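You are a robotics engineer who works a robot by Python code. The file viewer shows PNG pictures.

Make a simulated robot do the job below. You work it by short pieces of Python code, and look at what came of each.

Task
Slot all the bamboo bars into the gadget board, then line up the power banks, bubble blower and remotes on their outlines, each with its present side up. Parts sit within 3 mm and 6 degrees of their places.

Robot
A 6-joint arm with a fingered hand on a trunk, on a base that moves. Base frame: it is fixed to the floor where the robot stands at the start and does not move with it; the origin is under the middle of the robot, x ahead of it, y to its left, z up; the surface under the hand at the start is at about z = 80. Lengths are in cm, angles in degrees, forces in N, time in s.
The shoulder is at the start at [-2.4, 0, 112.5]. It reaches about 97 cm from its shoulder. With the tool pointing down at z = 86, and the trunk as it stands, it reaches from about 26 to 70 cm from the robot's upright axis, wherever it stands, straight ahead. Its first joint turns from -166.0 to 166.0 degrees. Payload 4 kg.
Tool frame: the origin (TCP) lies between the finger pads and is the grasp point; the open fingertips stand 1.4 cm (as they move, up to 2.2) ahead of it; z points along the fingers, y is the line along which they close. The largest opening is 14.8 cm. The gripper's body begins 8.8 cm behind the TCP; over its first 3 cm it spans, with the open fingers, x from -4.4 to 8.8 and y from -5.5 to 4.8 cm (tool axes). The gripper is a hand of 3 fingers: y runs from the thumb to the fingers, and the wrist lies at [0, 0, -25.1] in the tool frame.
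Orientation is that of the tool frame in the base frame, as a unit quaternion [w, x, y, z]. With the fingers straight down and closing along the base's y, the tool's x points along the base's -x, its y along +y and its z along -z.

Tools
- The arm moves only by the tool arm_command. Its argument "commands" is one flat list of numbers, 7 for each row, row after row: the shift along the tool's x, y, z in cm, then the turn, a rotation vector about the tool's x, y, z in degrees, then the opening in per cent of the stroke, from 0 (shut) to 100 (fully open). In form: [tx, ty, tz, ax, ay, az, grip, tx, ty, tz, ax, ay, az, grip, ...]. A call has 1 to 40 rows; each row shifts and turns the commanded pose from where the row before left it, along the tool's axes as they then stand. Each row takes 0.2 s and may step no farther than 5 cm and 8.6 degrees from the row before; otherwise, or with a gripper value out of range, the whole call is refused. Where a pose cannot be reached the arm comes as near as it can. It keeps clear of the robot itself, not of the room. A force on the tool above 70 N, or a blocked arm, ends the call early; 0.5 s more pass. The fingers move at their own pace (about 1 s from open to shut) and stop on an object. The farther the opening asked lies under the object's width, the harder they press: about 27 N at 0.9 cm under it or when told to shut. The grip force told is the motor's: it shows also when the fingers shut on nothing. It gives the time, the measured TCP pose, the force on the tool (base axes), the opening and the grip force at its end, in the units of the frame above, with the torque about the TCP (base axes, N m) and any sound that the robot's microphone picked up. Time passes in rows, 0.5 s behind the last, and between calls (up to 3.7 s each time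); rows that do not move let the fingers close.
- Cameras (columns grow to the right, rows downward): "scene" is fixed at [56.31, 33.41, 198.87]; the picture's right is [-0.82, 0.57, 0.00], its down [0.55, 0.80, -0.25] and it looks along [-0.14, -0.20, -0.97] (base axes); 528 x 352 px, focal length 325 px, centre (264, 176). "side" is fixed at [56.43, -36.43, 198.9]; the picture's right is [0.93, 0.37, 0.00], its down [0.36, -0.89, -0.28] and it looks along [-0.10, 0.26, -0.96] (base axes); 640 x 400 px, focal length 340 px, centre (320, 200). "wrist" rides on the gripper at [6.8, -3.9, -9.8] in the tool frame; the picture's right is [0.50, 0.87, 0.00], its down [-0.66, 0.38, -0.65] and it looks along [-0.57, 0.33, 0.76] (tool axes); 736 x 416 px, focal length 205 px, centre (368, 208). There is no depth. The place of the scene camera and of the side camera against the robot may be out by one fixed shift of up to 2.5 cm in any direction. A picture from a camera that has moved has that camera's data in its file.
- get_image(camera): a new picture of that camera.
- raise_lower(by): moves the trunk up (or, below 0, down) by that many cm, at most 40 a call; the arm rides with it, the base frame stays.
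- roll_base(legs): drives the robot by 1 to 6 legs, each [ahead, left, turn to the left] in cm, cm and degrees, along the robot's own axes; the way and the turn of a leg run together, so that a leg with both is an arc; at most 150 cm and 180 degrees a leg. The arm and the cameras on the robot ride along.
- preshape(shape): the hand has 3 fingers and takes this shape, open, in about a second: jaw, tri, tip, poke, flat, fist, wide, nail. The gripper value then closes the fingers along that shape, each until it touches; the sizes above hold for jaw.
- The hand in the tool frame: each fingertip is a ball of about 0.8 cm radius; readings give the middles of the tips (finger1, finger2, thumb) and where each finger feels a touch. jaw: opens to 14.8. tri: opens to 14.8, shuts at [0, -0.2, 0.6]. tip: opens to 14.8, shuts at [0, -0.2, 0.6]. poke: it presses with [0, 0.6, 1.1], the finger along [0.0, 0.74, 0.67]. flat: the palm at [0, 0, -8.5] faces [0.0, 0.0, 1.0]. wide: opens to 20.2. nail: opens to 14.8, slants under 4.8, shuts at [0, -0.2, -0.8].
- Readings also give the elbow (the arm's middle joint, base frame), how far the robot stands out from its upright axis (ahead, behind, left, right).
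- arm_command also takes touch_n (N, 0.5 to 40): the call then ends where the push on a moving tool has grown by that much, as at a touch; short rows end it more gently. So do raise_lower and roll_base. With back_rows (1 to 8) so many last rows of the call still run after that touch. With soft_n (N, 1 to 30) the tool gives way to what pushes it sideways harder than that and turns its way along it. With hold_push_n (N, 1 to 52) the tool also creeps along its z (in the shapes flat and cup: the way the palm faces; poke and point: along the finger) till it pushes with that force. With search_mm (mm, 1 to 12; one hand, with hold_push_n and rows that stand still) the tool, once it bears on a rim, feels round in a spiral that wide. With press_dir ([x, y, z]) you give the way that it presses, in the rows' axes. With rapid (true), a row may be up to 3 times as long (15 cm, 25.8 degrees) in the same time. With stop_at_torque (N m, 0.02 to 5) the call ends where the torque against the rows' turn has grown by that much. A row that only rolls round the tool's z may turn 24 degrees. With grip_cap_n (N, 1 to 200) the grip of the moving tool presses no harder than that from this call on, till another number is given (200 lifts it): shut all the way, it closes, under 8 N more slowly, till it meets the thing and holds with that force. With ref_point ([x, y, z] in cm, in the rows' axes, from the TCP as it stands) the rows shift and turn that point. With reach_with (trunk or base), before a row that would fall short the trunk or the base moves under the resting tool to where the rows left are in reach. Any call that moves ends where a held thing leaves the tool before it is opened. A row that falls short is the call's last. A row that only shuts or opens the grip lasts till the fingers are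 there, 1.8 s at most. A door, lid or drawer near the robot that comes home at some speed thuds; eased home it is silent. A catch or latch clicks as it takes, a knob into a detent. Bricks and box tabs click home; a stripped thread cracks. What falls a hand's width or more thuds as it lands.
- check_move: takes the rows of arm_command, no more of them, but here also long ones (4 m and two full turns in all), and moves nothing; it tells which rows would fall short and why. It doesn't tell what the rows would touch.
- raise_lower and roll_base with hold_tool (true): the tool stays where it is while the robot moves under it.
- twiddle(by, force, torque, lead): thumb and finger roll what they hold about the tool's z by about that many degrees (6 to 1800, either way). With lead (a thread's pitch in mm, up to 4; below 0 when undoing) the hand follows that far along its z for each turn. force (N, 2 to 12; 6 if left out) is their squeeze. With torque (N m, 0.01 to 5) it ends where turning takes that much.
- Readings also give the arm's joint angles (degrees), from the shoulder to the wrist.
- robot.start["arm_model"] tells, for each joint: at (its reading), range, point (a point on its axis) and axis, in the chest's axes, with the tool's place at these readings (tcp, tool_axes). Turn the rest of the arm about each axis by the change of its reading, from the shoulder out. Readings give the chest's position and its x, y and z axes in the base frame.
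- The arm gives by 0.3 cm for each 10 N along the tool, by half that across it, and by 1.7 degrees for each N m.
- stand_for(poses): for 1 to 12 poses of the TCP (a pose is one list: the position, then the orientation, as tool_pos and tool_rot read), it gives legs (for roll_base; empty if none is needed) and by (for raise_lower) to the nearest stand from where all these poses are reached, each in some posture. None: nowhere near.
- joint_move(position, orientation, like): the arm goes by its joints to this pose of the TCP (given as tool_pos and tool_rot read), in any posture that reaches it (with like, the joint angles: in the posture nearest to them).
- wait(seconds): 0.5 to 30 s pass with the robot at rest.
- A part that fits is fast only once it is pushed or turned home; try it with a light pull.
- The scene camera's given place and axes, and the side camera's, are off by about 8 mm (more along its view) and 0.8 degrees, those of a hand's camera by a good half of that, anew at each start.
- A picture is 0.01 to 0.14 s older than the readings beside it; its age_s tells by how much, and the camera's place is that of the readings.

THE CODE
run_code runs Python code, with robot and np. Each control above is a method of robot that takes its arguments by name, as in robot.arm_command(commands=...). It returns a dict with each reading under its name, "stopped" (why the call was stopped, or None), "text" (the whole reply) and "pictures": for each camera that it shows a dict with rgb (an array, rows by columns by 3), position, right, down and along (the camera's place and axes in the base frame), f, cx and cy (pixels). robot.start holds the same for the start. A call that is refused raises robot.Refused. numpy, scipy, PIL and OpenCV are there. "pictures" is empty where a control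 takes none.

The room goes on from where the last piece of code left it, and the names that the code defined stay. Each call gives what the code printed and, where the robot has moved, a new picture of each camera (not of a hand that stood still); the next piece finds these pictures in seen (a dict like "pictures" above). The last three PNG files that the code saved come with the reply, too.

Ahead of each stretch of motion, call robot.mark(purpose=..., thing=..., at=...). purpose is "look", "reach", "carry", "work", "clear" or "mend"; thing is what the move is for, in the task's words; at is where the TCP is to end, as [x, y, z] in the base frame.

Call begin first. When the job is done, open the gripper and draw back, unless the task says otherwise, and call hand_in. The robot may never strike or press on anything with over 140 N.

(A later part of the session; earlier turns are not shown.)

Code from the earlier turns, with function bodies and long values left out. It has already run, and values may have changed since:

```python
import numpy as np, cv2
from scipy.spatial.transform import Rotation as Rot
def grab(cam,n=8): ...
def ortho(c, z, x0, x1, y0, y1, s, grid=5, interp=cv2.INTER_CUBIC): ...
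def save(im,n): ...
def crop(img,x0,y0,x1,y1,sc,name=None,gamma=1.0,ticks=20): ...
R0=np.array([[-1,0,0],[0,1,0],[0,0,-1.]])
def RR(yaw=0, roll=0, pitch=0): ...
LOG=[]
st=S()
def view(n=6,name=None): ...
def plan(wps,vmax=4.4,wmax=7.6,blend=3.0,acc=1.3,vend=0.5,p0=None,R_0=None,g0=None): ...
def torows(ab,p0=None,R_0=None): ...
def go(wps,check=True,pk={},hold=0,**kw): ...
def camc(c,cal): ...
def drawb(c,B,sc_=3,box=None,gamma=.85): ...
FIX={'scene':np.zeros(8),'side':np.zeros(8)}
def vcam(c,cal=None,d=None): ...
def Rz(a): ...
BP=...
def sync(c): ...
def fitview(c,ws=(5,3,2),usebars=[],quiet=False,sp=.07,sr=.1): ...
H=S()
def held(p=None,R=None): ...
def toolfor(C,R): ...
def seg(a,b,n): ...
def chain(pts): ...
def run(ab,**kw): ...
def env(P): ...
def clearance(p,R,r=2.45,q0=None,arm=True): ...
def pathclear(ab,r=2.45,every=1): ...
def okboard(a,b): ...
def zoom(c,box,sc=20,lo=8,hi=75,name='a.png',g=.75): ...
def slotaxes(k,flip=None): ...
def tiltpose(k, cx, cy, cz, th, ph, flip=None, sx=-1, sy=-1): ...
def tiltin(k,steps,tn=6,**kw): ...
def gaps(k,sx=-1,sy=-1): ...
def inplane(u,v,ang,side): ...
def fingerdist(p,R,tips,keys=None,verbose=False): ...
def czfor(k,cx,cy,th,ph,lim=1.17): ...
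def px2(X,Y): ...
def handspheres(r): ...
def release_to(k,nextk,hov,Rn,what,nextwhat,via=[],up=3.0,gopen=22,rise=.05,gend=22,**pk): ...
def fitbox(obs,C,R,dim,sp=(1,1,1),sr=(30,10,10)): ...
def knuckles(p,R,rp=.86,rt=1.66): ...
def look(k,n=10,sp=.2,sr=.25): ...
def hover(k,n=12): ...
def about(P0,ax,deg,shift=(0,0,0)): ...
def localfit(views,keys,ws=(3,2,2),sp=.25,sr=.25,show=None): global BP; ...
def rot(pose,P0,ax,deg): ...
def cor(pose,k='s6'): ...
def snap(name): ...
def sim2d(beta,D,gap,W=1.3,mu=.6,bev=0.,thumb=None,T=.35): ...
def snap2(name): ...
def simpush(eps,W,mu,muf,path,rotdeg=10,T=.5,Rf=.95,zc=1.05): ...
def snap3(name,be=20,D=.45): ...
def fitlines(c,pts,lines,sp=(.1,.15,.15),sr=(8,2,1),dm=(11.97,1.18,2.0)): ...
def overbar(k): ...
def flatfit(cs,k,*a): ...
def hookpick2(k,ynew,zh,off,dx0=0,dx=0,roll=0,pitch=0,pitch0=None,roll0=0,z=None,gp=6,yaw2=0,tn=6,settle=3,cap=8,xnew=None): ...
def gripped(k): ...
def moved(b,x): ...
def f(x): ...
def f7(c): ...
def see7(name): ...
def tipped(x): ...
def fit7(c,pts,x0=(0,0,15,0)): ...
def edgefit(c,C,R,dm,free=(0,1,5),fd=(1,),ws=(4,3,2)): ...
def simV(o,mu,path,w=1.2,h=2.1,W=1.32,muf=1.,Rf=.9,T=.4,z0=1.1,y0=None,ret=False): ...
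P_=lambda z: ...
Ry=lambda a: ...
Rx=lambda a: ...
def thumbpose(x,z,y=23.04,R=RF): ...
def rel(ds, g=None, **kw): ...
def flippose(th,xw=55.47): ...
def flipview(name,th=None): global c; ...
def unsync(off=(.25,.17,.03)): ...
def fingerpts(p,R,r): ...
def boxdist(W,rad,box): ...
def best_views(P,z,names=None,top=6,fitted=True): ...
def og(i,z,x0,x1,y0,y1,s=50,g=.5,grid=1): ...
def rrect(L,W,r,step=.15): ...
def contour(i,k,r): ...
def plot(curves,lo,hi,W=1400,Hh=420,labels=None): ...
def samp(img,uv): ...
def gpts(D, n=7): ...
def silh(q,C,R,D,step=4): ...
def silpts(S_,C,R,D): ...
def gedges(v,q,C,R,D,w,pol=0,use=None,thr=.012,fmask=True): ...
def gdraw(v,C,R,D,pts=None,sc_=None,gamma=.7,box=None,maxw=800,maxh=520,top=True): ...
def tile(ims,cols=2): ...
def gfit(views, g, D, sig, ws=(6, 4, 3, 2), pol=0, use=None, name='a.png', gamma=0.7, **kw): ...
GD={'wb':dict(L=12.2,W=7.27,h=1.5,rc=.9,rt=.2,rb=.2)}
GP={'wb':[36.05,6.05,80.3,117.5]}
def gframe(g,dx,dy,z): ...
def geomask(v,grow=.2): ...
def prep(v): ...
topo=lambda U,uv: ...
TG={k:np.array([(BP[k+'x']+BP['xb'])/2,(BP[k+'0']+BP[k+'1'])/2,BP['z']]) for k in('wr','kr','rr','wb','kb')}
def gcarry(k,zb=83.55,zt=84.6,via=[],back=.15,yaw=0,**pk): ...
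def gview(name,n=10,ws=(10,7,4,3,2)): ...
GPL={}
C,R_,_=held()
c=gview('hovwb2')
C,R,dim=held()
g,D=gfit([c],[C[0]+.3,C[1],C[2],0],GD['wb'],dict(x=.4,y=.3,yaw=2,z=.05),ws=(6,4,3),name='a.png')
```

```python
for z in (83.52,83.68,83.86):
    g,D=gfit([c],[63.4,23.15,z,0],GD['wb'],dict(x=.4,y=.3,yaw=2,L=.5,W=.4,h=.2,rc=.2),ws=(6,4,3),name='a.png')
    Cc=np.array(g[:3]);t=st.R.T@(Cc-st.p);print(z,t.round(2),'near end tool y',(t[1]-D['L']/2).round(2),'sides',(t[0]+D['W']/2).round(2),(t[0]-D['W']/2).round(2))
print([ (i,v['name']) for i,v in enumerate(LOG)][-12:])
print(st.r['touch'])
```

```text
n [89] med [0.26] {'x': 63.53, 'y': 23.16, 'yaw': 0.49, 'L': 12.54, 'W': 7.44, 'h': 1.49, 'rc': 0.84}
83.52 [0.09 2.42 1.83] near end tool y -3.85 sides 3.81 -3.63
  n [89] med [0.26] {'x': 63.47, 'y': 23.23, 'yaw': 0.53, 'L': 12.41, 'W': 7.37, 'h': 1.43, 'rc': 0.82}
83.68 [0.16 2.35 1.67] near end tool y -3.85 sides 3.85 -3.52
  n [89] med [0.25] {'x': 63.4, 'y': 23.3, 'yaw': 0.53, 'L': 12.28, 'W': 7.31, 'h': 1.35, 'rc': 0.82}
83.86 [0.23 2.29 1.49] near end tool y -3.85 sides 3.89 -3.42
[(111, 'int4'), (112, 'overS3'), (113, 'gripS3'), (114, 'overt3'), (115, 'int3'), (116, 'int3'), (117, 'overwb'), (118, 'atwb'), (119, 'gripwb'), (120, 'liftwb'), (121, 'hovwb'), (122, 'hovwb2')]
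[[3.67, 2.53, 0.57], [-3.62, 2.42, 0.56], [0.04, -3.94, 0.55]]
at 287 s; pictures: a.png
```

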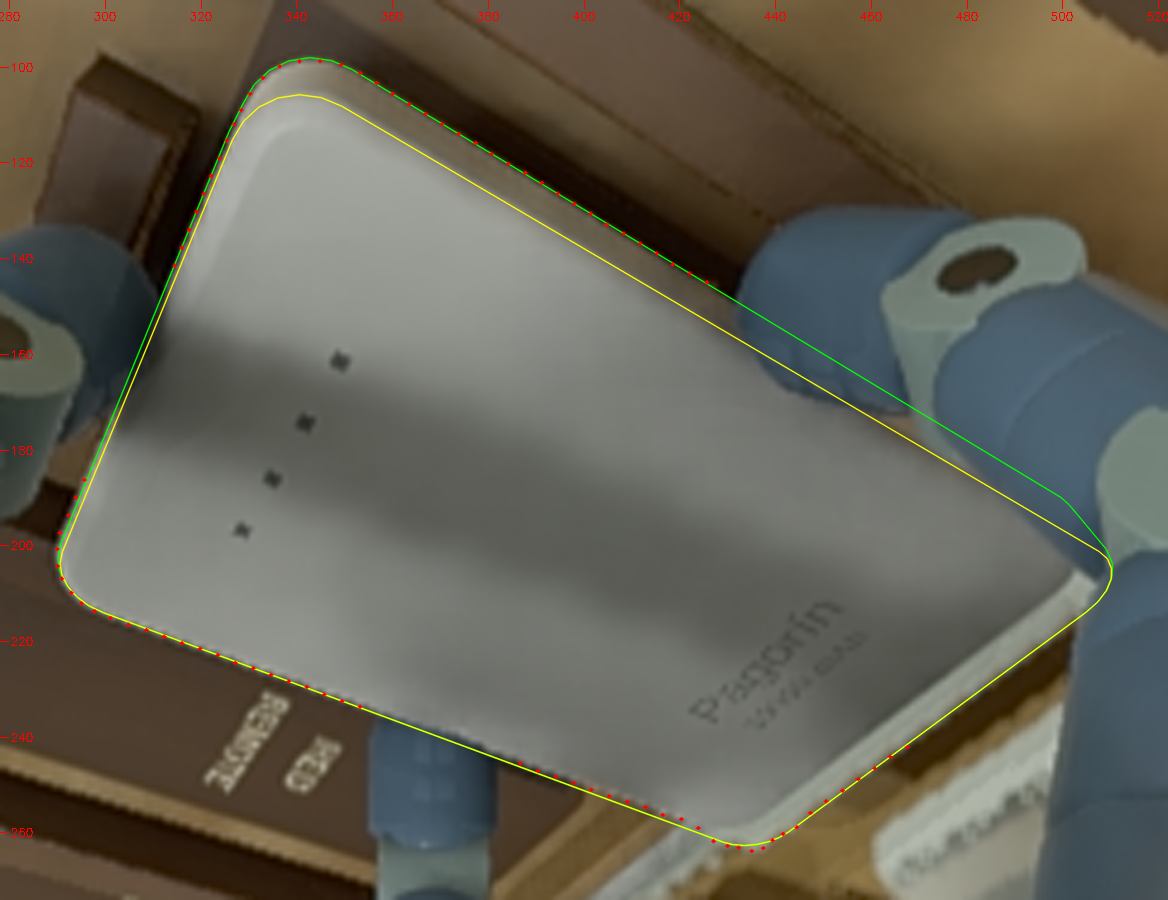

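```python
H.t=np.array([.05,2.25,1.78]);H.R=st.R.T@Rz(.3)
pt,Rt=toolfor(np.r_[TG['wb'][:2],82.67],Rz(0));print(pt,st.p)
robot.mark(purpose='carry',thing='white power bank',at=pt.round(1).tolist())
r=run(chain([(pt+[0,0,.45],Rt,None,2),(pt,Rt,None,2)]),touch_n=3)
print(r['stopped'],r['contact_force'],r['touch'],r['fingertips'])
c=gview('lowwb');C,R,dim=held();print(C-TG['wb'])
g,D=gfit([c],[C[0],C[1],C[2],0],GD['wb'],dict(x=.4,y=.3,yaw=2,L=.5,W=.4,h=.2,rc=.2),ws=(6,4,3),name='a.png')
```

```text
[60.95254456 23.1345962  84.45976475] [61.11887988 23.07350901 85.36018851]
t 288.2 stop stopped in row 4: the force on the tool changed by as much as was asked; the commanded pose now lies on the row's line, as far along as the tool got | p [61.28, 23.53, 84.74] rv [ -0.3   0.1 -90.2] F [-0.2, -0.2, -2.1] M [0.03, 0.03, 0.0] gap 7.68 gf 14.2
    {'fingertips': [[4.2, 2.44, 0.57], [-4.12, 2.51, 0.63], [0.01, -4.38, 0.64]], 'touch': [[3.78, 2.44, 0.56], [-3.62, 2.46, 0.52], [0.05, -3.78, 0.47]], 'joint angles': [-13.1, 46.0, 0.0, 82.3, -2.4, 44.6, 14.9], "joints allow a turn about the tool's z of": [150.0, -180.0], 'robot x, y, heading': [6.33, 9.77, 0.0], 'chest position': [0.61, 10.1, 112.92], 'stopped in row 4': "the force on the tool changed by as much as was asked; the commanded pose now lies on the row's line, as far along as the tool got"}
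    rows 4 err [0.33 0.4  0.28]
stopped in row 4: the force on the tool changed by as much as was asked; the commanded pose now lies on the row's line, as far along as the tool got [-0.2, -0.2, -2.1] [[3.78, 2.44, 0.56], [-3.62, 2.46, 0.52], [0.05, -3.78, 0.47]] [[4.2, 2.44, 0.57], [-4.12, 2.51, 0.63], [0.01, -4.38, 0.64]]
   view n 66 med 0.06 d [-0.17 -0.37  0.02 -0.02  0.09 -0.03]
   pose [61.03 23.13 84.73] [ -0.35   0.17 -90.22]
[0.07881614 0.00266591 1.28832359]
  n [87] med [0.25] {'x': 63.24, 'y': 23.21, 'yaw': 0.61, 'L': 12.08, 'W': 7.47, 'h': 1.41, 'rc': 0.84}
at 288 s; pictures: scene, wrist, side, a.png
```

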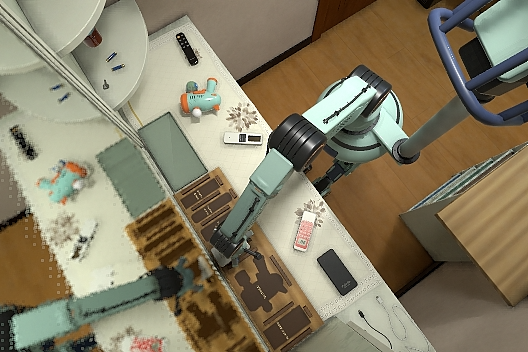

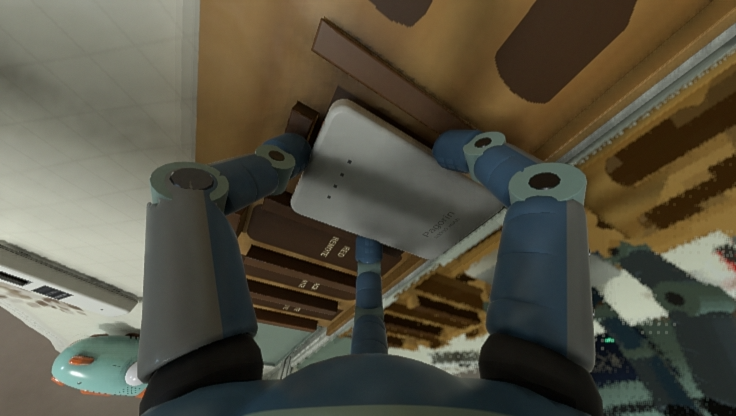

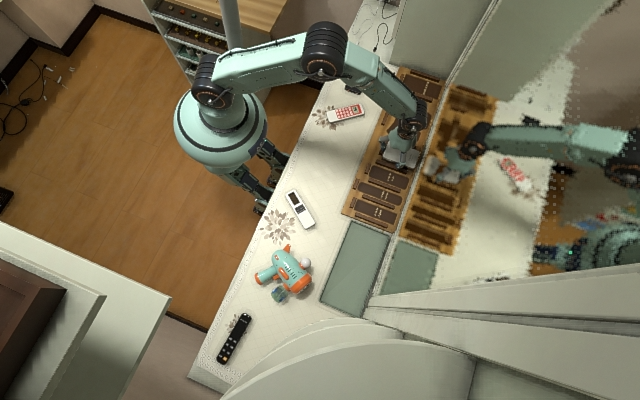

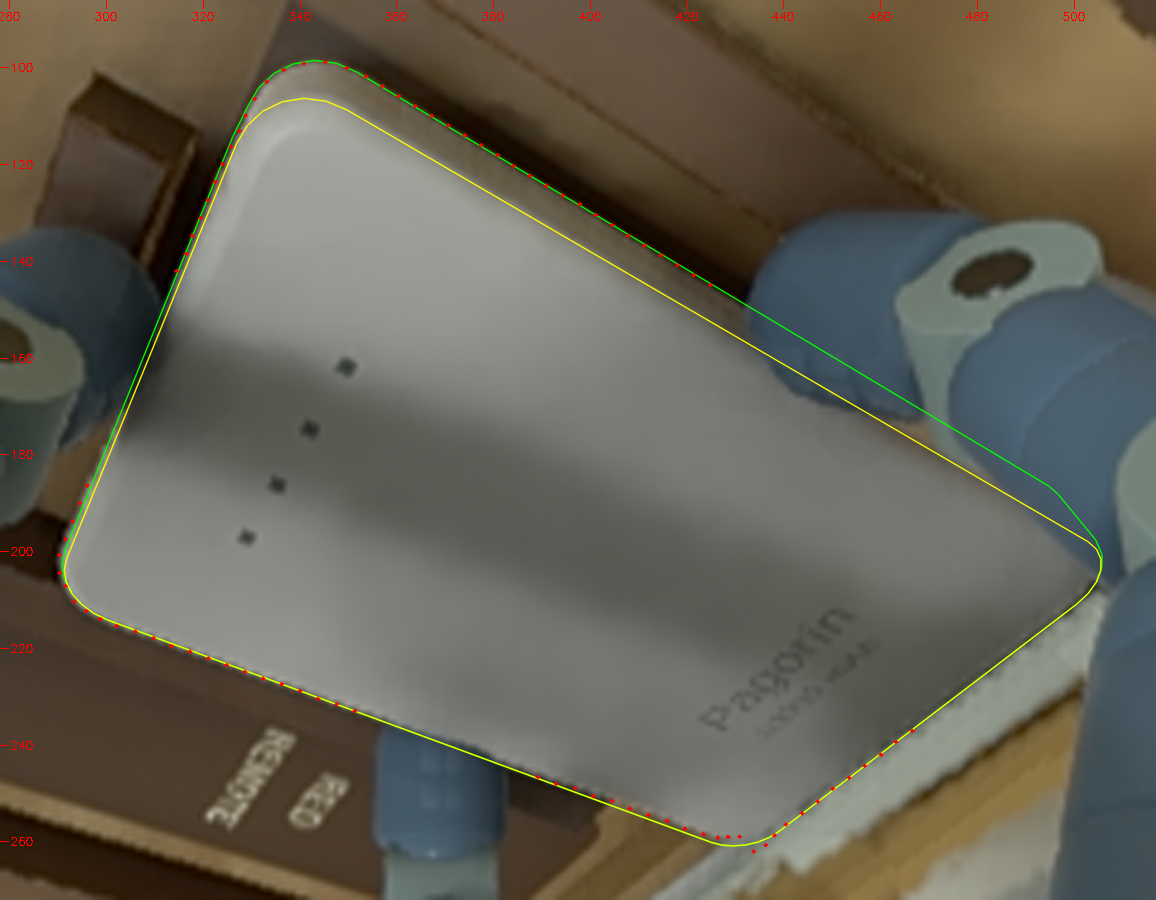

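```python
robot.mark(purpose='clear',thing='white power bank',at=(st.p+[0,0,.3]).round(1).tolist())
r=run(chain([(None,None,56,1),(None,None,64,1),(st.p+[0,0,.3],None,66,1)]))
print(r['text'][:600])
H.t=np.array([0,0,0.])
c=view(10,'relwb');c['held']=[(np.r_[TG['wb'][:2],82.35],np.eye(3),np.array([12.8,7.9,1.7]))];fitview(c,ws=(10,7,4,3,2),sp=.25,sr=.25);sync(c);prep(c)
g,D=gfit([c],[*TG['wb'][:2],81.65,0],GD['wb'],dict(x=.4,y=.4,yaw=3),ws=(8,6,4,3),name='a.png');print(np.array(g[:2])-TG['wb'][:2])
```

```text
t 290.3 stop None | p [61.18, 23.37, 84.87] rv [ -0.3  -0.  -90.2] F [0.8, 0.1, 0.6] M [0.0, 0.02, 0.0] gap 10.13 gf 0.0
    {'fingertips': [[5.03, 3.0, 0.58], [-5.41, 3.04, 0.54], [-0.01, -5.59, 0.55]], 'joint angles': [-13.1, 45.6, 0.0, 82.5, -2.5, 44.6, 15.0], "joints allow a turn about the tool's z of": [150.0, -180.0], 'robot x, y, heading': [6.34, 9.77, 0.0], 'chest position': [0.6, 10.1, 112.92]}
    rows 3 err [ 0.15  0.24 -0.16]
time_s: 290.3
tool_pos: [61.18, 23.37, 84.87]
tool_rot: [0.0, 0.709, 0.706, -0.002]
contact_force: [0.8, 0.1, 0.6]
moment: [0.0, 0.02, 0.0]
finger_gap: 10.13
finger_force: 0.0
shape: jaw
fingertips: [[5.03, 3.0, 0.58], [-5.41, 3.04, 0.54], [-0.01, -5.59, 0.55]]
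joint angles: [-13.1, 45.6, 0.0, 82.5, -2.5, 44.6, 15.0]
elbow: [35.01, 17.02, 131.56]
joints allow a turn about the tool's z of: [150.0, -180.0]
trunk travel left (down, up): [-27.5, 4.2]
robot x, y, heading: [6.34, 9.77, 0.0]
stands out: [60.6, 27.8, 35.1, 26.0]
chest position: [0.6, 10.1, 112.92]
chest axes: [[0.9912, -0.0001, -0.132
   view n 65 med 0.06 d [-0.19 -0.19  0.07 -0.04  0.01  0.02]
   pose [60.93 23.21 84.98] [-2.500e-01 -1.000e-02 -9.018e+01]
  n [112] med [0.27] {'x': 63.27, 'y': 22.88, 'yaw': -0.11}
[ 0.07632113 -0.28126499]
at 290 s; pictures: scene, wrist, side, a.png
```

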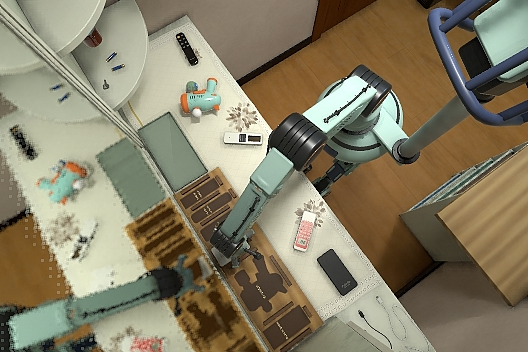

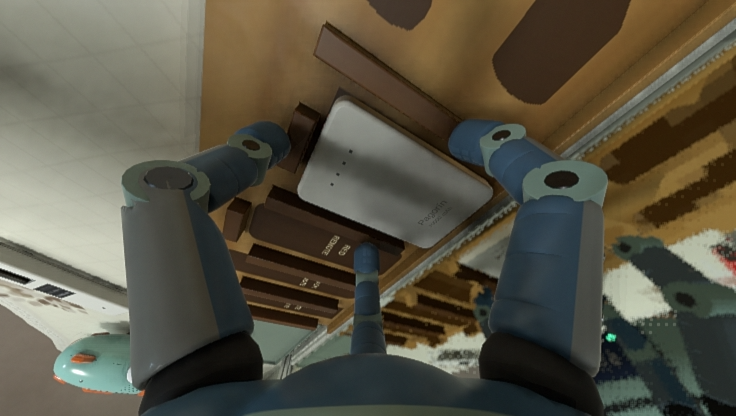

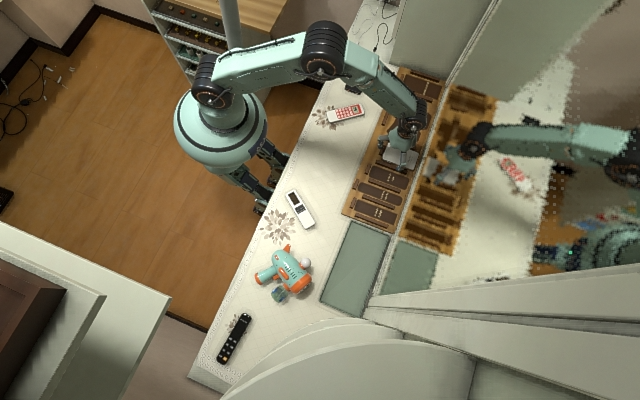

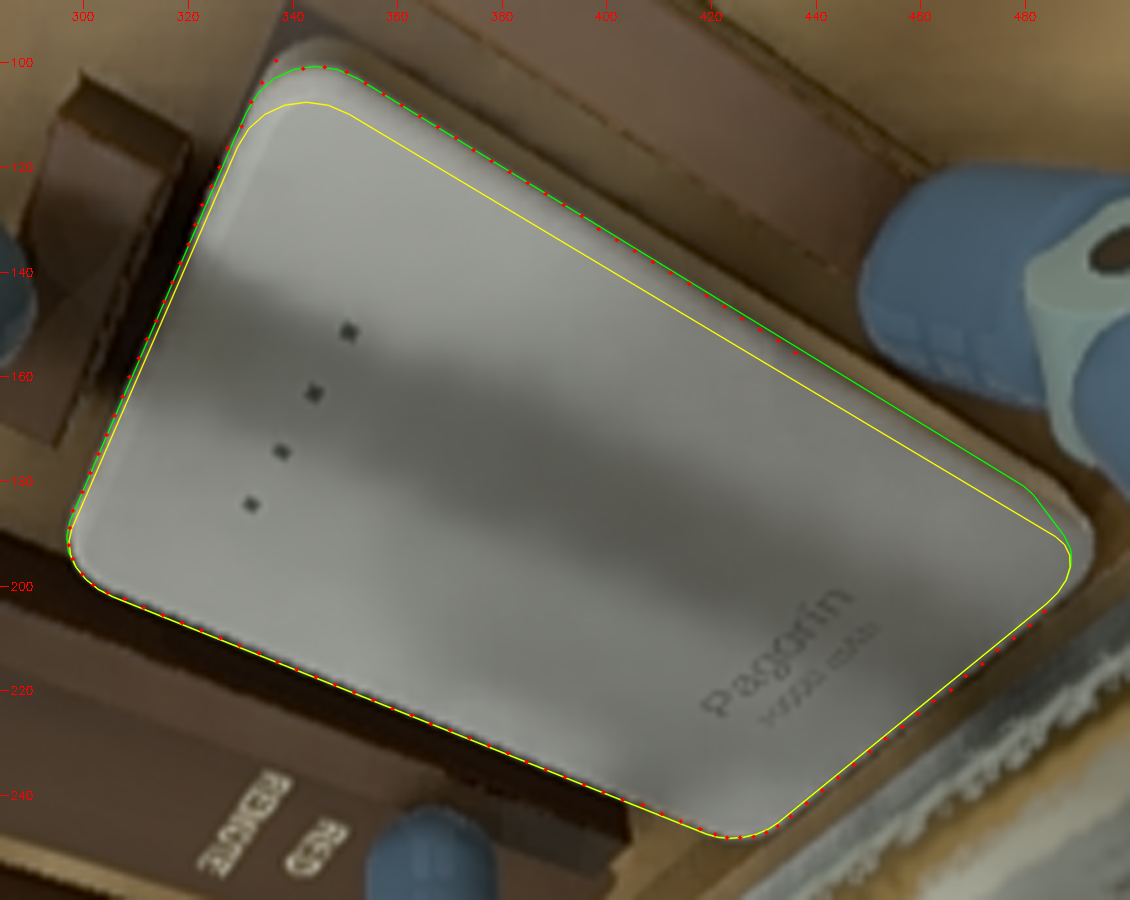

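```python
for h in (1.38,1.55,1.7):
    D0=dict(GD['wb'],h=h,W=7.5,L=12.3)
    g,D=gfit([c],[63.25,23.1,81.65,0],D0,dict(x=.4,y=.4,yaw=3,W=.5,L=.5,rc=.2),ws=(3,2.5,2),name='a.png')
save(np.vstack([og(c,81.65,54,71,16,30,60,g=.55)]),'b.png')
```

```text
n [113] med [0.04] {'x': 63.31, 'y': 23.04, 'yaw': -0.14, 'W': 7.52, 'L': 12.3, 'rc': 0.86}
  n [116] med [0.03] {'x': 63.22, 'y': 23.12, 'yaw': -0.18, 'W': 7.37, 'L': 12.12, 'rc': 0.85}
  n [115] med [0.05] {'x': 63.14, 'y': 23.19, 'yaw': -0.15, 'W': 7.24, 'L': 11.95, 'rc': 0.84}
at 290 s; pictures: a.png, b.png
```

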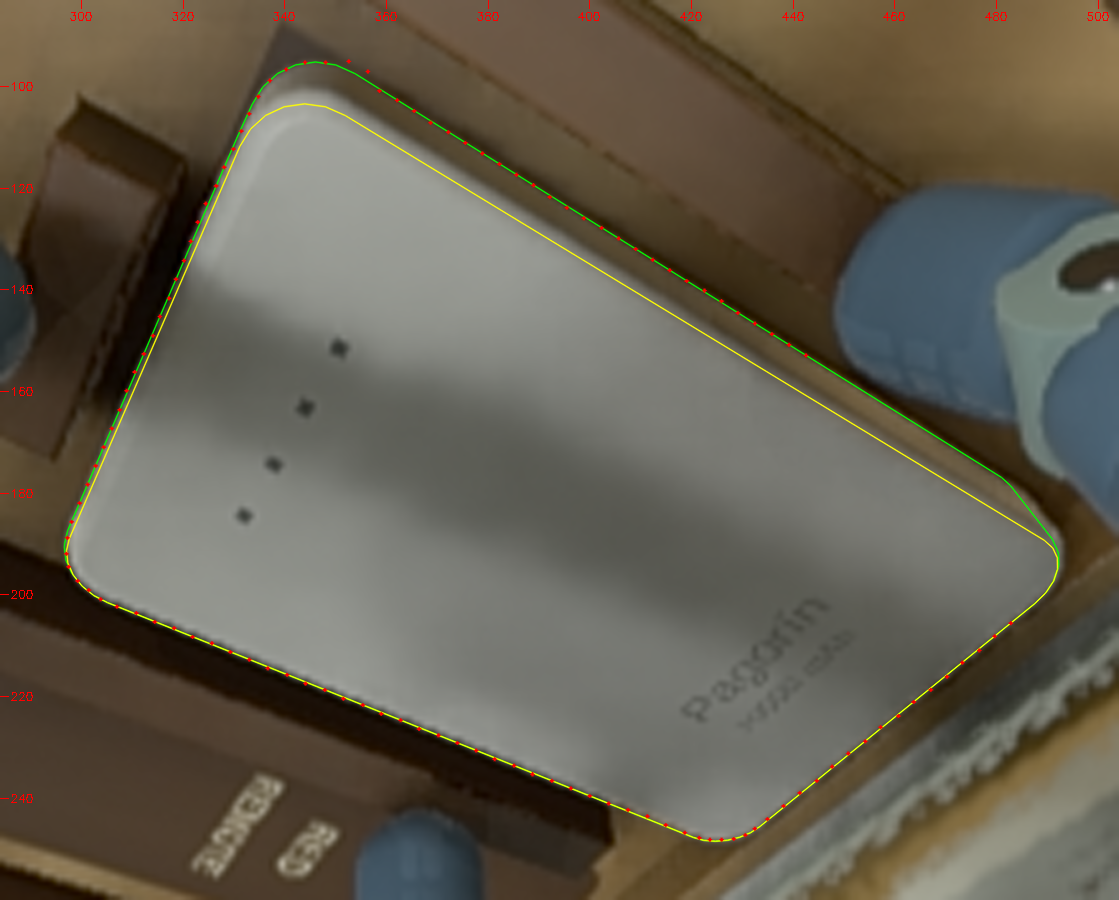

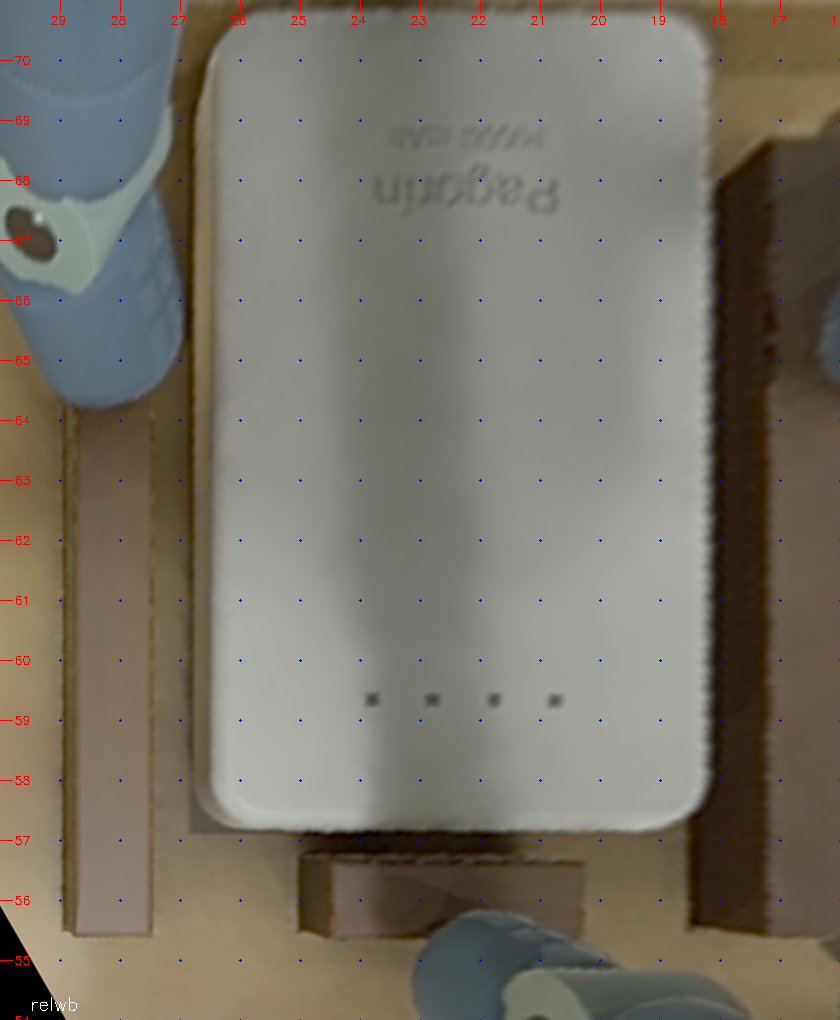

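```python
GD['wb'].update(h=1.58,W=7.33,L=12.12,rc=.85);GP['wb']=[63.2,23.13,81.65,-.17]
GPL['wb']=(np.array([63.2,23.13,82.44]),np.eye(3),np.array([12.4,7.6,1.7]))
S={k:grab(k,10) for k in('scene','side')}
ims=[]
for k in S:
    q=camc(S[k],FIX[k]);q=dict(q);q['rgb']=255*(np.clip(S[k]['rgb'],0,255)/255)**.6
    ims.append(ortho(q,81.8,26,50,40,64,25,grid=2))
save(np.hstack(ims),'a.png')
for yaw,p in((-210,[58.2,55.43,84.7]),(0,[61.68,56.8,84.7]),(30,[58.2,55.43,84.7])):
    ab=[(st.p+[0,0,5],st.R,66)]+seg((st.p+[0,0,5],st.R,66),(np.array([50,40,90.]),RR((yaw-90)/2),66),1)+[(np.array(p),RR(yaw),66)]
    print(yaw,robot.check_move(commands=torows(ab))['text'][:500])
```

```text
-210 every row is in reach
fingertips at the last pose, as now bent (base frame): [[61.4, 50.6, 84.2], [52.4, 55.8, 84.3], [61.4, 60.5, 84.2]]
0 would fall short: row 3 (row 3: the arm is stretched; short by 2.7 cm and 6.0 degrees; no clear posture reaches the last pose from here; it does with the base 7.1 cm ahead and 7.1 to the left; it does with the tool turned by [21.0, -21.0, 0.0] degrees about the base axes; with reach_with the robot looks for a place from which the rows are in reach)
fingertips at the last pose, as now bent (base frame): [[57.0, 59.9, 84.2], [67.4, 60.0, 84.3], [62.0, 51.4, 84.2]]
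30 every row is in reach
fingertips at the last pose, as now bent (base frame): [[52.8, 55.7, 84.2], [61.7, 60.9, 84.3], [61.3, 50.8, 84.2]]
at 290 s; pictures: scene, wrist, side, a.png
```

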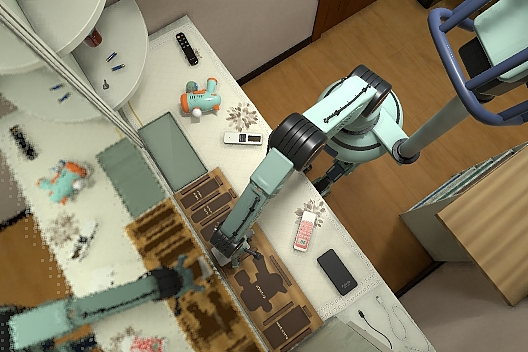

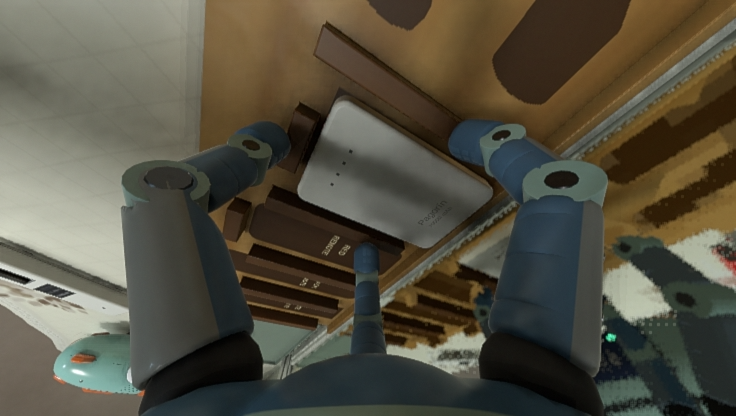

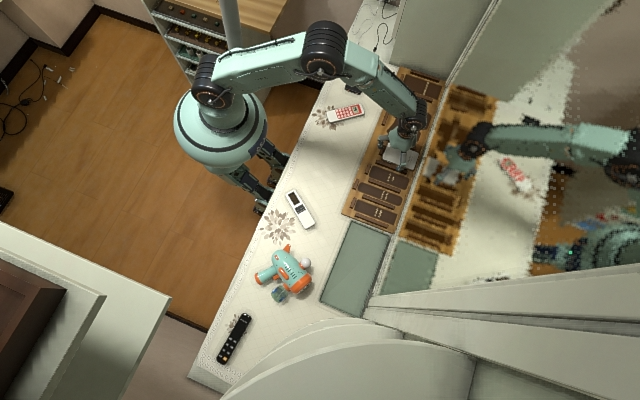

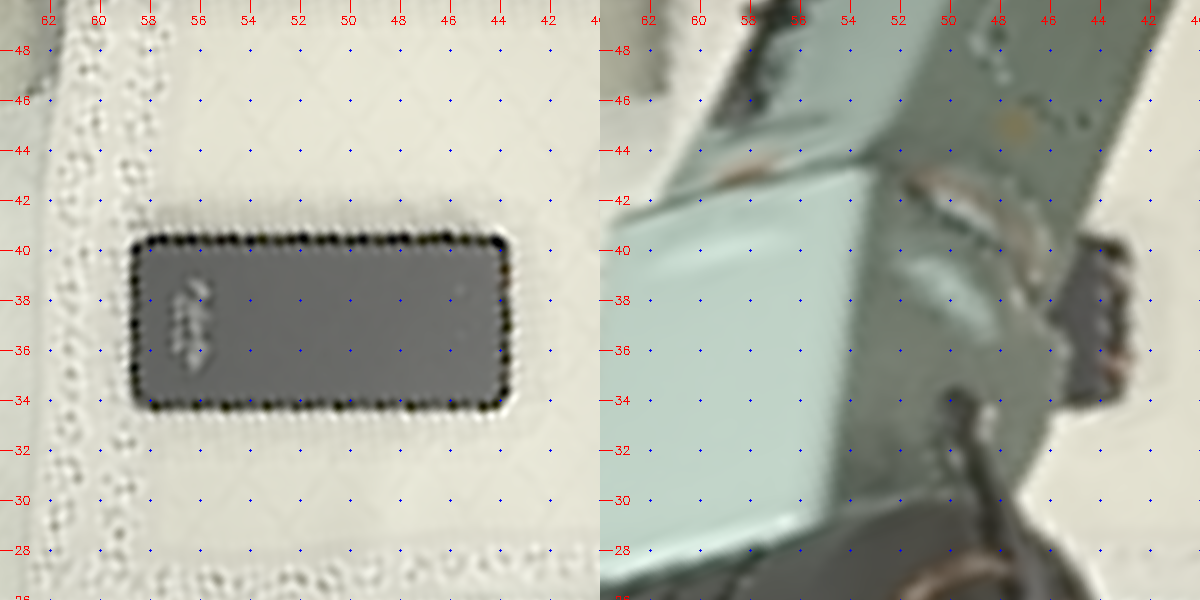

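```python
GD['kb']=dict(L=15.2,W=6.9,h=1.5,rc=.85,rt=.2,rb=.2);GP['kb']=[37.1,51.2,80.3,90]
for r_ in(4.77,5.4): print(clearance(np.array([58.17,55.43,84.7]),RR(-210),r_))
def g30(k,z,fi=1,g=None):
    g=GP[k] if g is None else g;D=GD[k];r=(D['W']/2+.6)/.866
    return gframe(g,-D['L']/2+r-.55,0,z),RR(g[3]+180-[150,30,-90][fi]-360*(fi==1)),r
p,R,r_=g30('kb',85.6);print(p,r_,Rot.from_matrix(R@R0.T).as_rotvec(degrees=True))
wps=[(st.p+[-1,.5,3],None,68),([45,40,89.5],RR(-110),72),(p+[0,0,2.5],R,72),(p,R,72)]
pk=dict(blend=3,vmax=4.2)
print(pathclear(plan(wps,**pk)))
robot.mark(purpose='reach',thing='black power bank',at=[round(p[0],1),round(p[1],1),82.1])
go(wps,pk=pk,hold=1)
c=view(10,'overkb');save(crop(c['rgb'],0,0,736,416,2,gamma=.6),'a.png')
```

```text
({'mirror': (3.0, 'hand'), 'cabinet': (0.5, 'hand')}, array([-39.77124284,  69.80672774,   0.        ,  34.52056212,
        -5.1619521 ,  69.88847236, 161.29106268]), np.float64(5.017399488322385e-12))
({'mirror': (3.0, 'hand'), 'cabinet': (0.2, 'hand')}, array([-39.77124284,  69.80672774,   0.        ,  34.52056212,
        -5.1619521 ,  69.88847236, 161.29106268]), np.float64(5.017399488322385e-12))
[37.1        47.72667436 85.6       ] 4.676674364896074 [  -0.   -0. -120.]
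{'mirror': (4.9, 'wrist', 0)}
t 293.6 stop None | p [37.47, 47.97, 85.71] rv [-1.000e-01  6.000e-01 -1.198e+02] F [0.0, -0.3, 0.4] M [-0.01, 0.0, 0.01] gap 10.52 gf 0.1
    {'fingertips': [[5.33, 2.97, 0.59], [-5.19, 2.97, 0.63], [0.01, -6.11, 0.68]], 'joint angles': [-48.1, 38.0, 0.0, 102.9, -9.2, 34.5, 85.3], "joints allow a turn about the tool's z of": [80.0, -260.0], 'robot x, y, heading': [6.33, 9.77, 0.0], 'chest position': [0.61, 10.1, 112.92]}
    rows 14 err [0.37 0.24 0.11] [0.34 0.33 0.16]
at 294 s; pictures: scene, wrist, side, a.png
```

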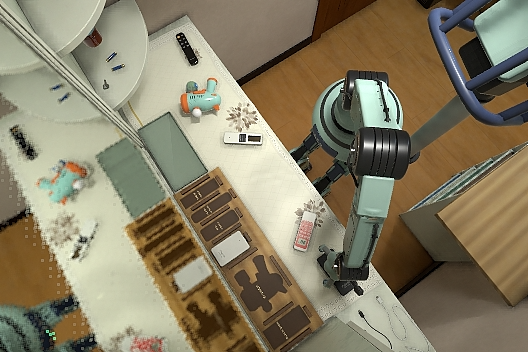

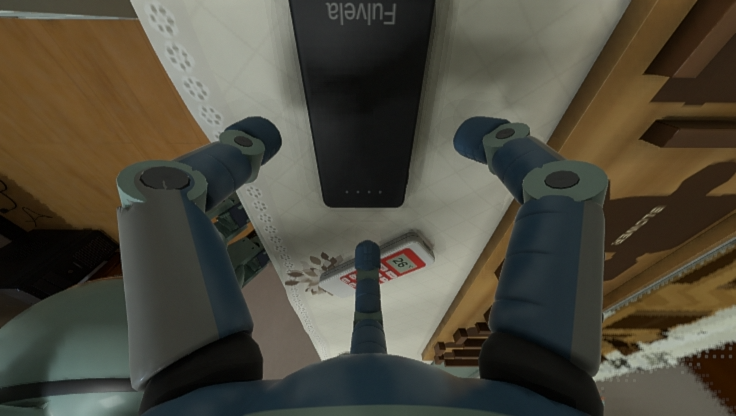

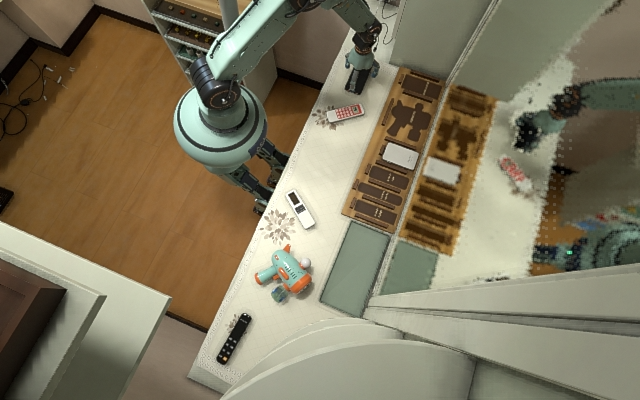

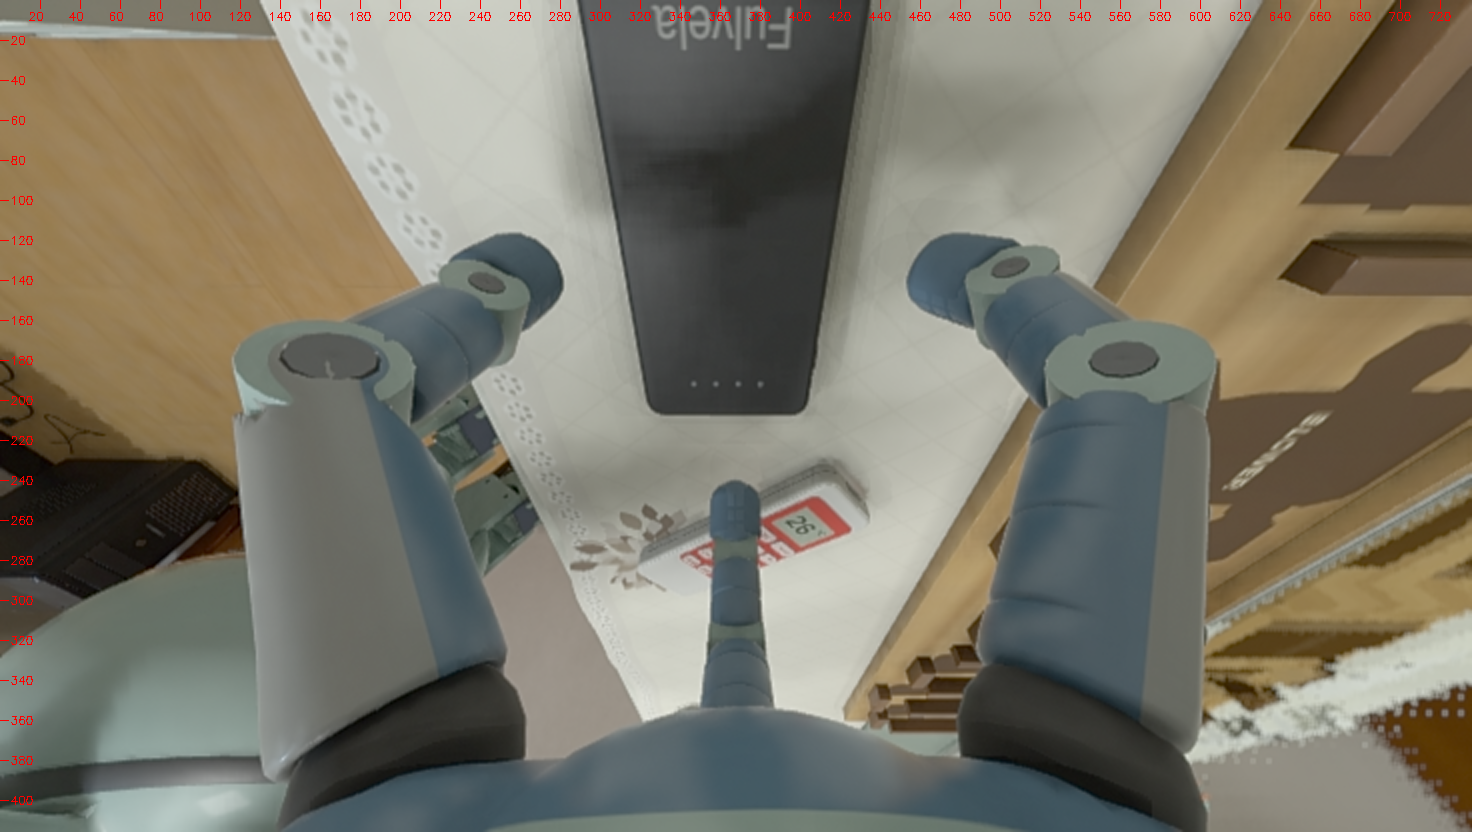

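```python
c['held']=list(GPL.values());fitview(c,ws=(10,7,4,3,2),sp=.25,sr=.25);sync(c);prep(c)
for h in(1.3,1.5,1.7):
    g,D=gfit([c],[37.1,51.2,80.3,90],dict(GD['kb'],h=h),dict(x=.5,y=.5,yaw=3,W=.4,rc=.3),ws=(8,5,3,2),pol=1,name='a.png')
save(og(c,81.8,30,45,41,60,50,g=.45),'b.png')
```

```text
view n 14 med 0.09 d [-0.32 -0.22  0.01 -0.18  0.   -0.1 ]
   pose [37.09 47.74 85.71] [  -0.34    0.32 -119.83]
  n [126] med [0.01] {'x': 36.8, 'y': 50.96, 'yaw': 89.93, 'W': 6.93, 'rc': 0.83}
  n [127] med [0.02] {'x': 36.81, 'y': 51.13, 'yaw': 89.92, 'W': 6.83, 'rc': 0.82}
  n [126] med [0.03] {'x': 36.81, 'y': 51.3, 'yaw': 89.91, 'W': 6.73, 'rc': 0.81}
at 294 s; pictures: a.png, b.png
```

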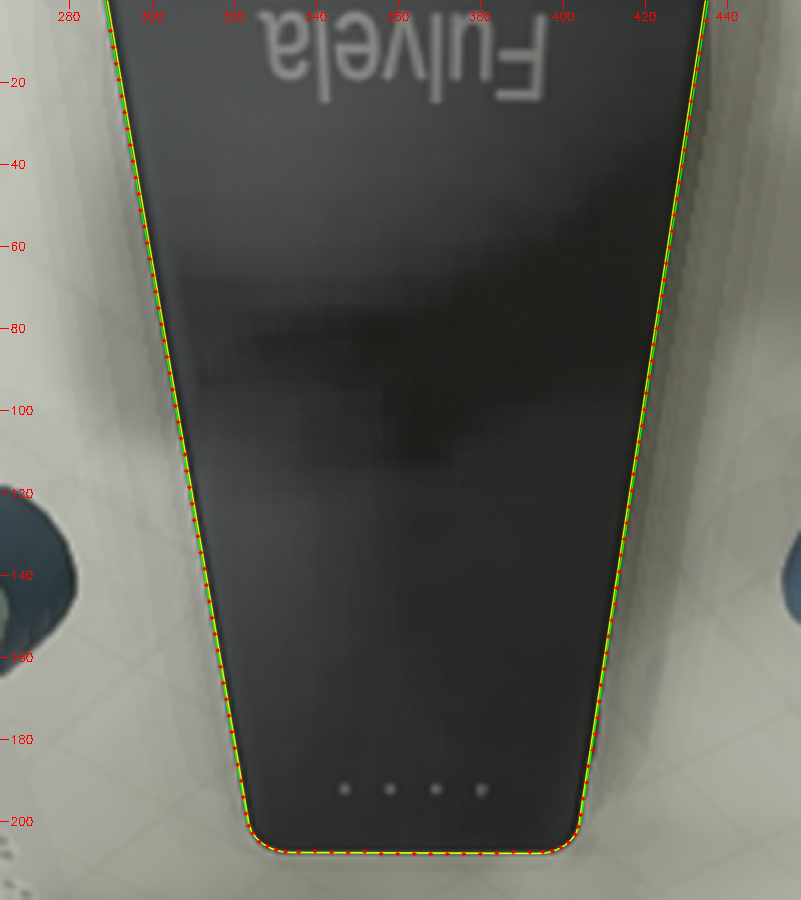

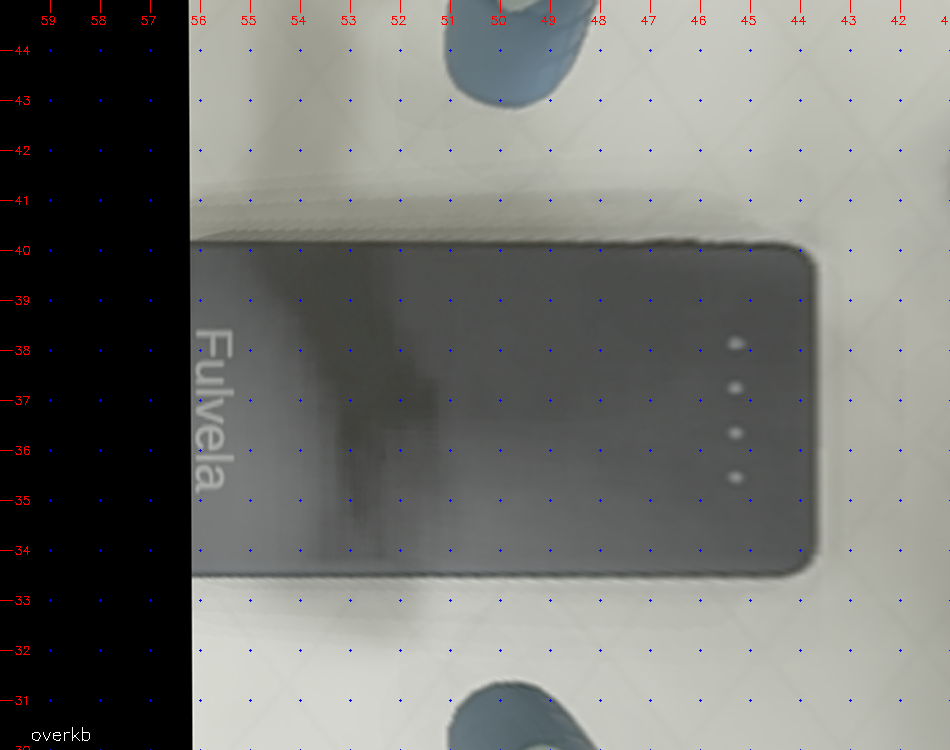

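```python
GD['kb'].update(h=1.4,W=6.88,rc=.83);GP['kb']=[36.81,51.05,80.3,89.92]
p,R,r_=g30('kb',82.02);print(p,r_)
r=run(chain([(p+[0,0,1.3],R,70,2),(p,R,66,3)]),touch_n=4)
c=view(8,'atkb');c['held']=list(GPL.values());fitview(c,ws=(10,7,4,3,2),sp=.2,sr=.2);sync(c);prep(c)
g,D=gfit([c],GP['kb'],GD['kb'],dict(x=.5,y=.5,yaw=3,W=.2),ws=(8,5,3,2),pol=1,name='a.png')
print(g30('kb',82.02,g=g)[0]-st.p)
```

```text
[36.8051342  47.56513042 82.02      ] 4.66512702078522
t 295.5 stop None | p [37.17, 47.79, 82.02] rv [ 1.000e-01 -0.000e+00 -1.204e+02] F [-0.6, 0.5, -0.3] M [0.0, 0.02, 0.01] gap 9.79 gf 0.1
    {'fingertips': [[4.85, 2.92, 0.56], [-4.91, 2.81, 0.67], [-0.01, -5.76, 0.6]], 'joint angles': [-48.0, 42.1, 0.0, 103.0, -11.3, 30.3, 88.0], "joints allow a turn about the tool's z of": [80.0, -260.0], 'robot x, y, heading': [6.33, 9.77, 0.0], 'chest position': [0.61, 10.11, 112.92]}
    rows 5 err [0.36 0.22 0.  ]
   view n 2 med 0.49 d [ 0.15  0.    0.23 -0.17 -0.06  0.11]
   pose [37.29 47.84 82.26] [-2.0000e-02 -2.2000e-01 -1.2021e+02]
  n [140] med [0.01] {'x': 37.24, 'y': 50.99, 'yaw': 90.04, 'W': 7.02}
[-0.05358855 -0.33572568 -0.24334506]
at 295 s; pictures: scene, wrist, side, a.png
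```

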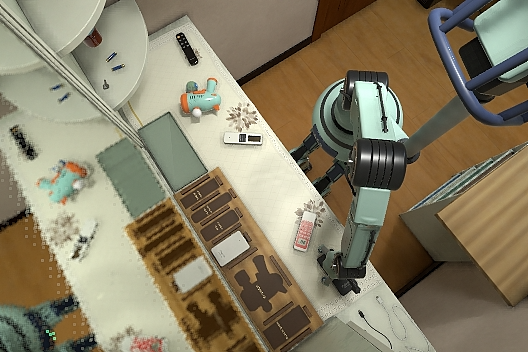

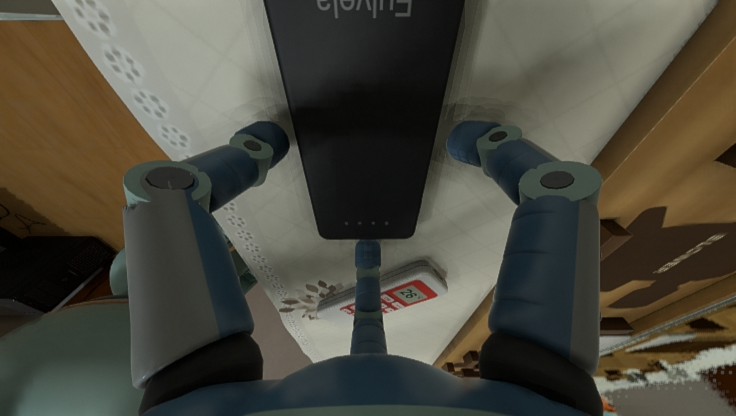

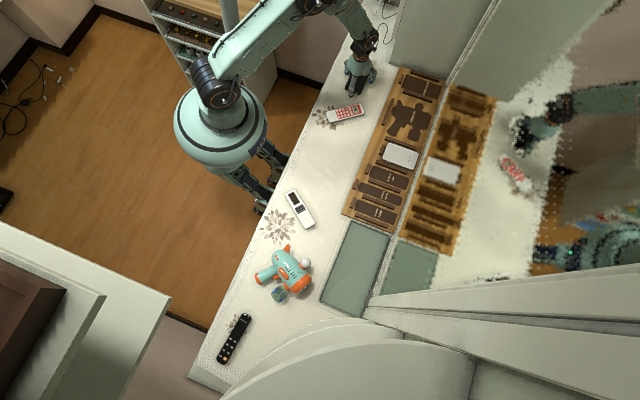

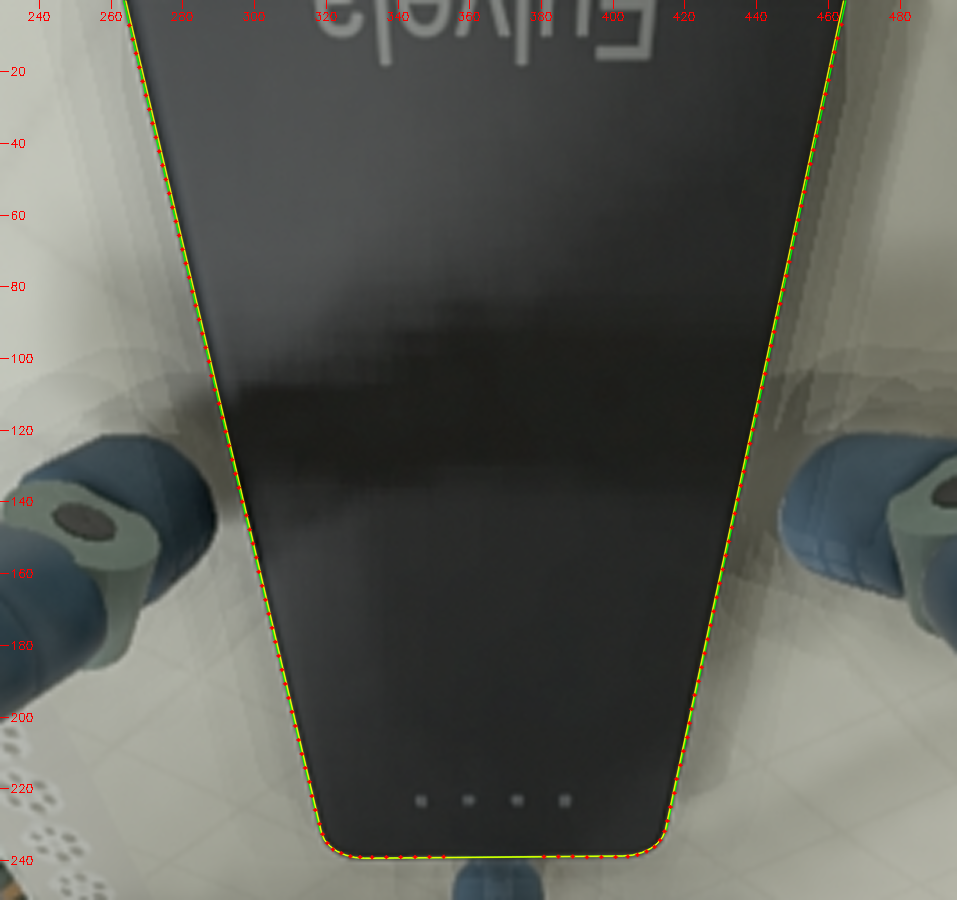

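```python
c['d']=np.array([-.32,-.22,0,0,0,0.]);c['fitted']=False;sync(c)
g,D=gfit([c],GP['kb'],GD['kb'],dict(x=.5,y=.5,yaw=3,W=.2),ws=(8,5,3,2),pol=1,name=None)
d=g30('kb',82.02,g=g)[0]-st.p;print(d)
assert np.abs(d).max()<.3
r=run(chain([(None,None,56,1),(None,None,49,1),(None,None,43,1),(None,None,43,1)]),grip_cap_n=16)
print(r['touch'],r['fingertips'],r['finger_force'])
c=view(8,'gripkb');c['d']=np.array([-.32,-.22,0,0,0,0.]);sync(c);prep(c)
g,D=gfit([c],g,GD['kb'],dict(x=.5,y=.5,yaw=3,W=.2),ws=(5,3,2),pol=1,name='a.png')
```

```text
pose [36.82 47.62 82.04] [ 2.0000e-02 -1.0000e-02 -1.2033e+02]
  n [140] med [0.03] {'x': 36.77, 'y': 51.04, 'yaw': 89.93, 'W': 6.88}
[-0.05316016 -0.05774956 -0.01828619]
t 297.6 stop None | p [37.17, 47.76, 81.99] rv [ 1.000e-01 -0.000e+00 -1.204e+02] F [0.5, -0.4, 0.2] M [-0.03, -0.02, -0.01] gap 7.24 gf 15.9
    {'mean force': [-0.05, -0.03, -0.21], 'fingertips': [[3.77, 2.31, 0.44], [-3.3, 1.99, 0.52], [0.01, -4.55, 0.44]], 'touch': [[3.51, 1.93, 0.47], [-2.78, 1.59, 0.45], [0.2, -4.19, 0.52]], 'joint angles': [-48.0, 42.1, 0.0, 103.1, -11.3, 30.2, 87.9], "joints allow a turn about the tool's z of": [80.0, -260.0], 'robot x, y, heading': [6.33, 9.77, 0.0], 'chest position': [0.61, 10.1, 112.92]}
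    rows 4 err [ 0.35  0.14 -0.05]
[[3.51, 1.93, 0.47], [-2.78, 1.59, 0.45], [0.2, -4.19, 0.52]] [[3.77, 2.31, 0.44], [-3.3, 1.99, 0.52], [0.01, -4.55, 0.44]] 15.9
   pose [36.82 47.59 82.01] [ 3.0000e-02  2.0000e-02 -1.2034e+02]
  n [105] med [0.16] {'x': 36.84, 'y': 51.38, 'yaw': 89.4, 'W': 6.92}
at 298 s; pictures: scene, wrist, side, a.png
```

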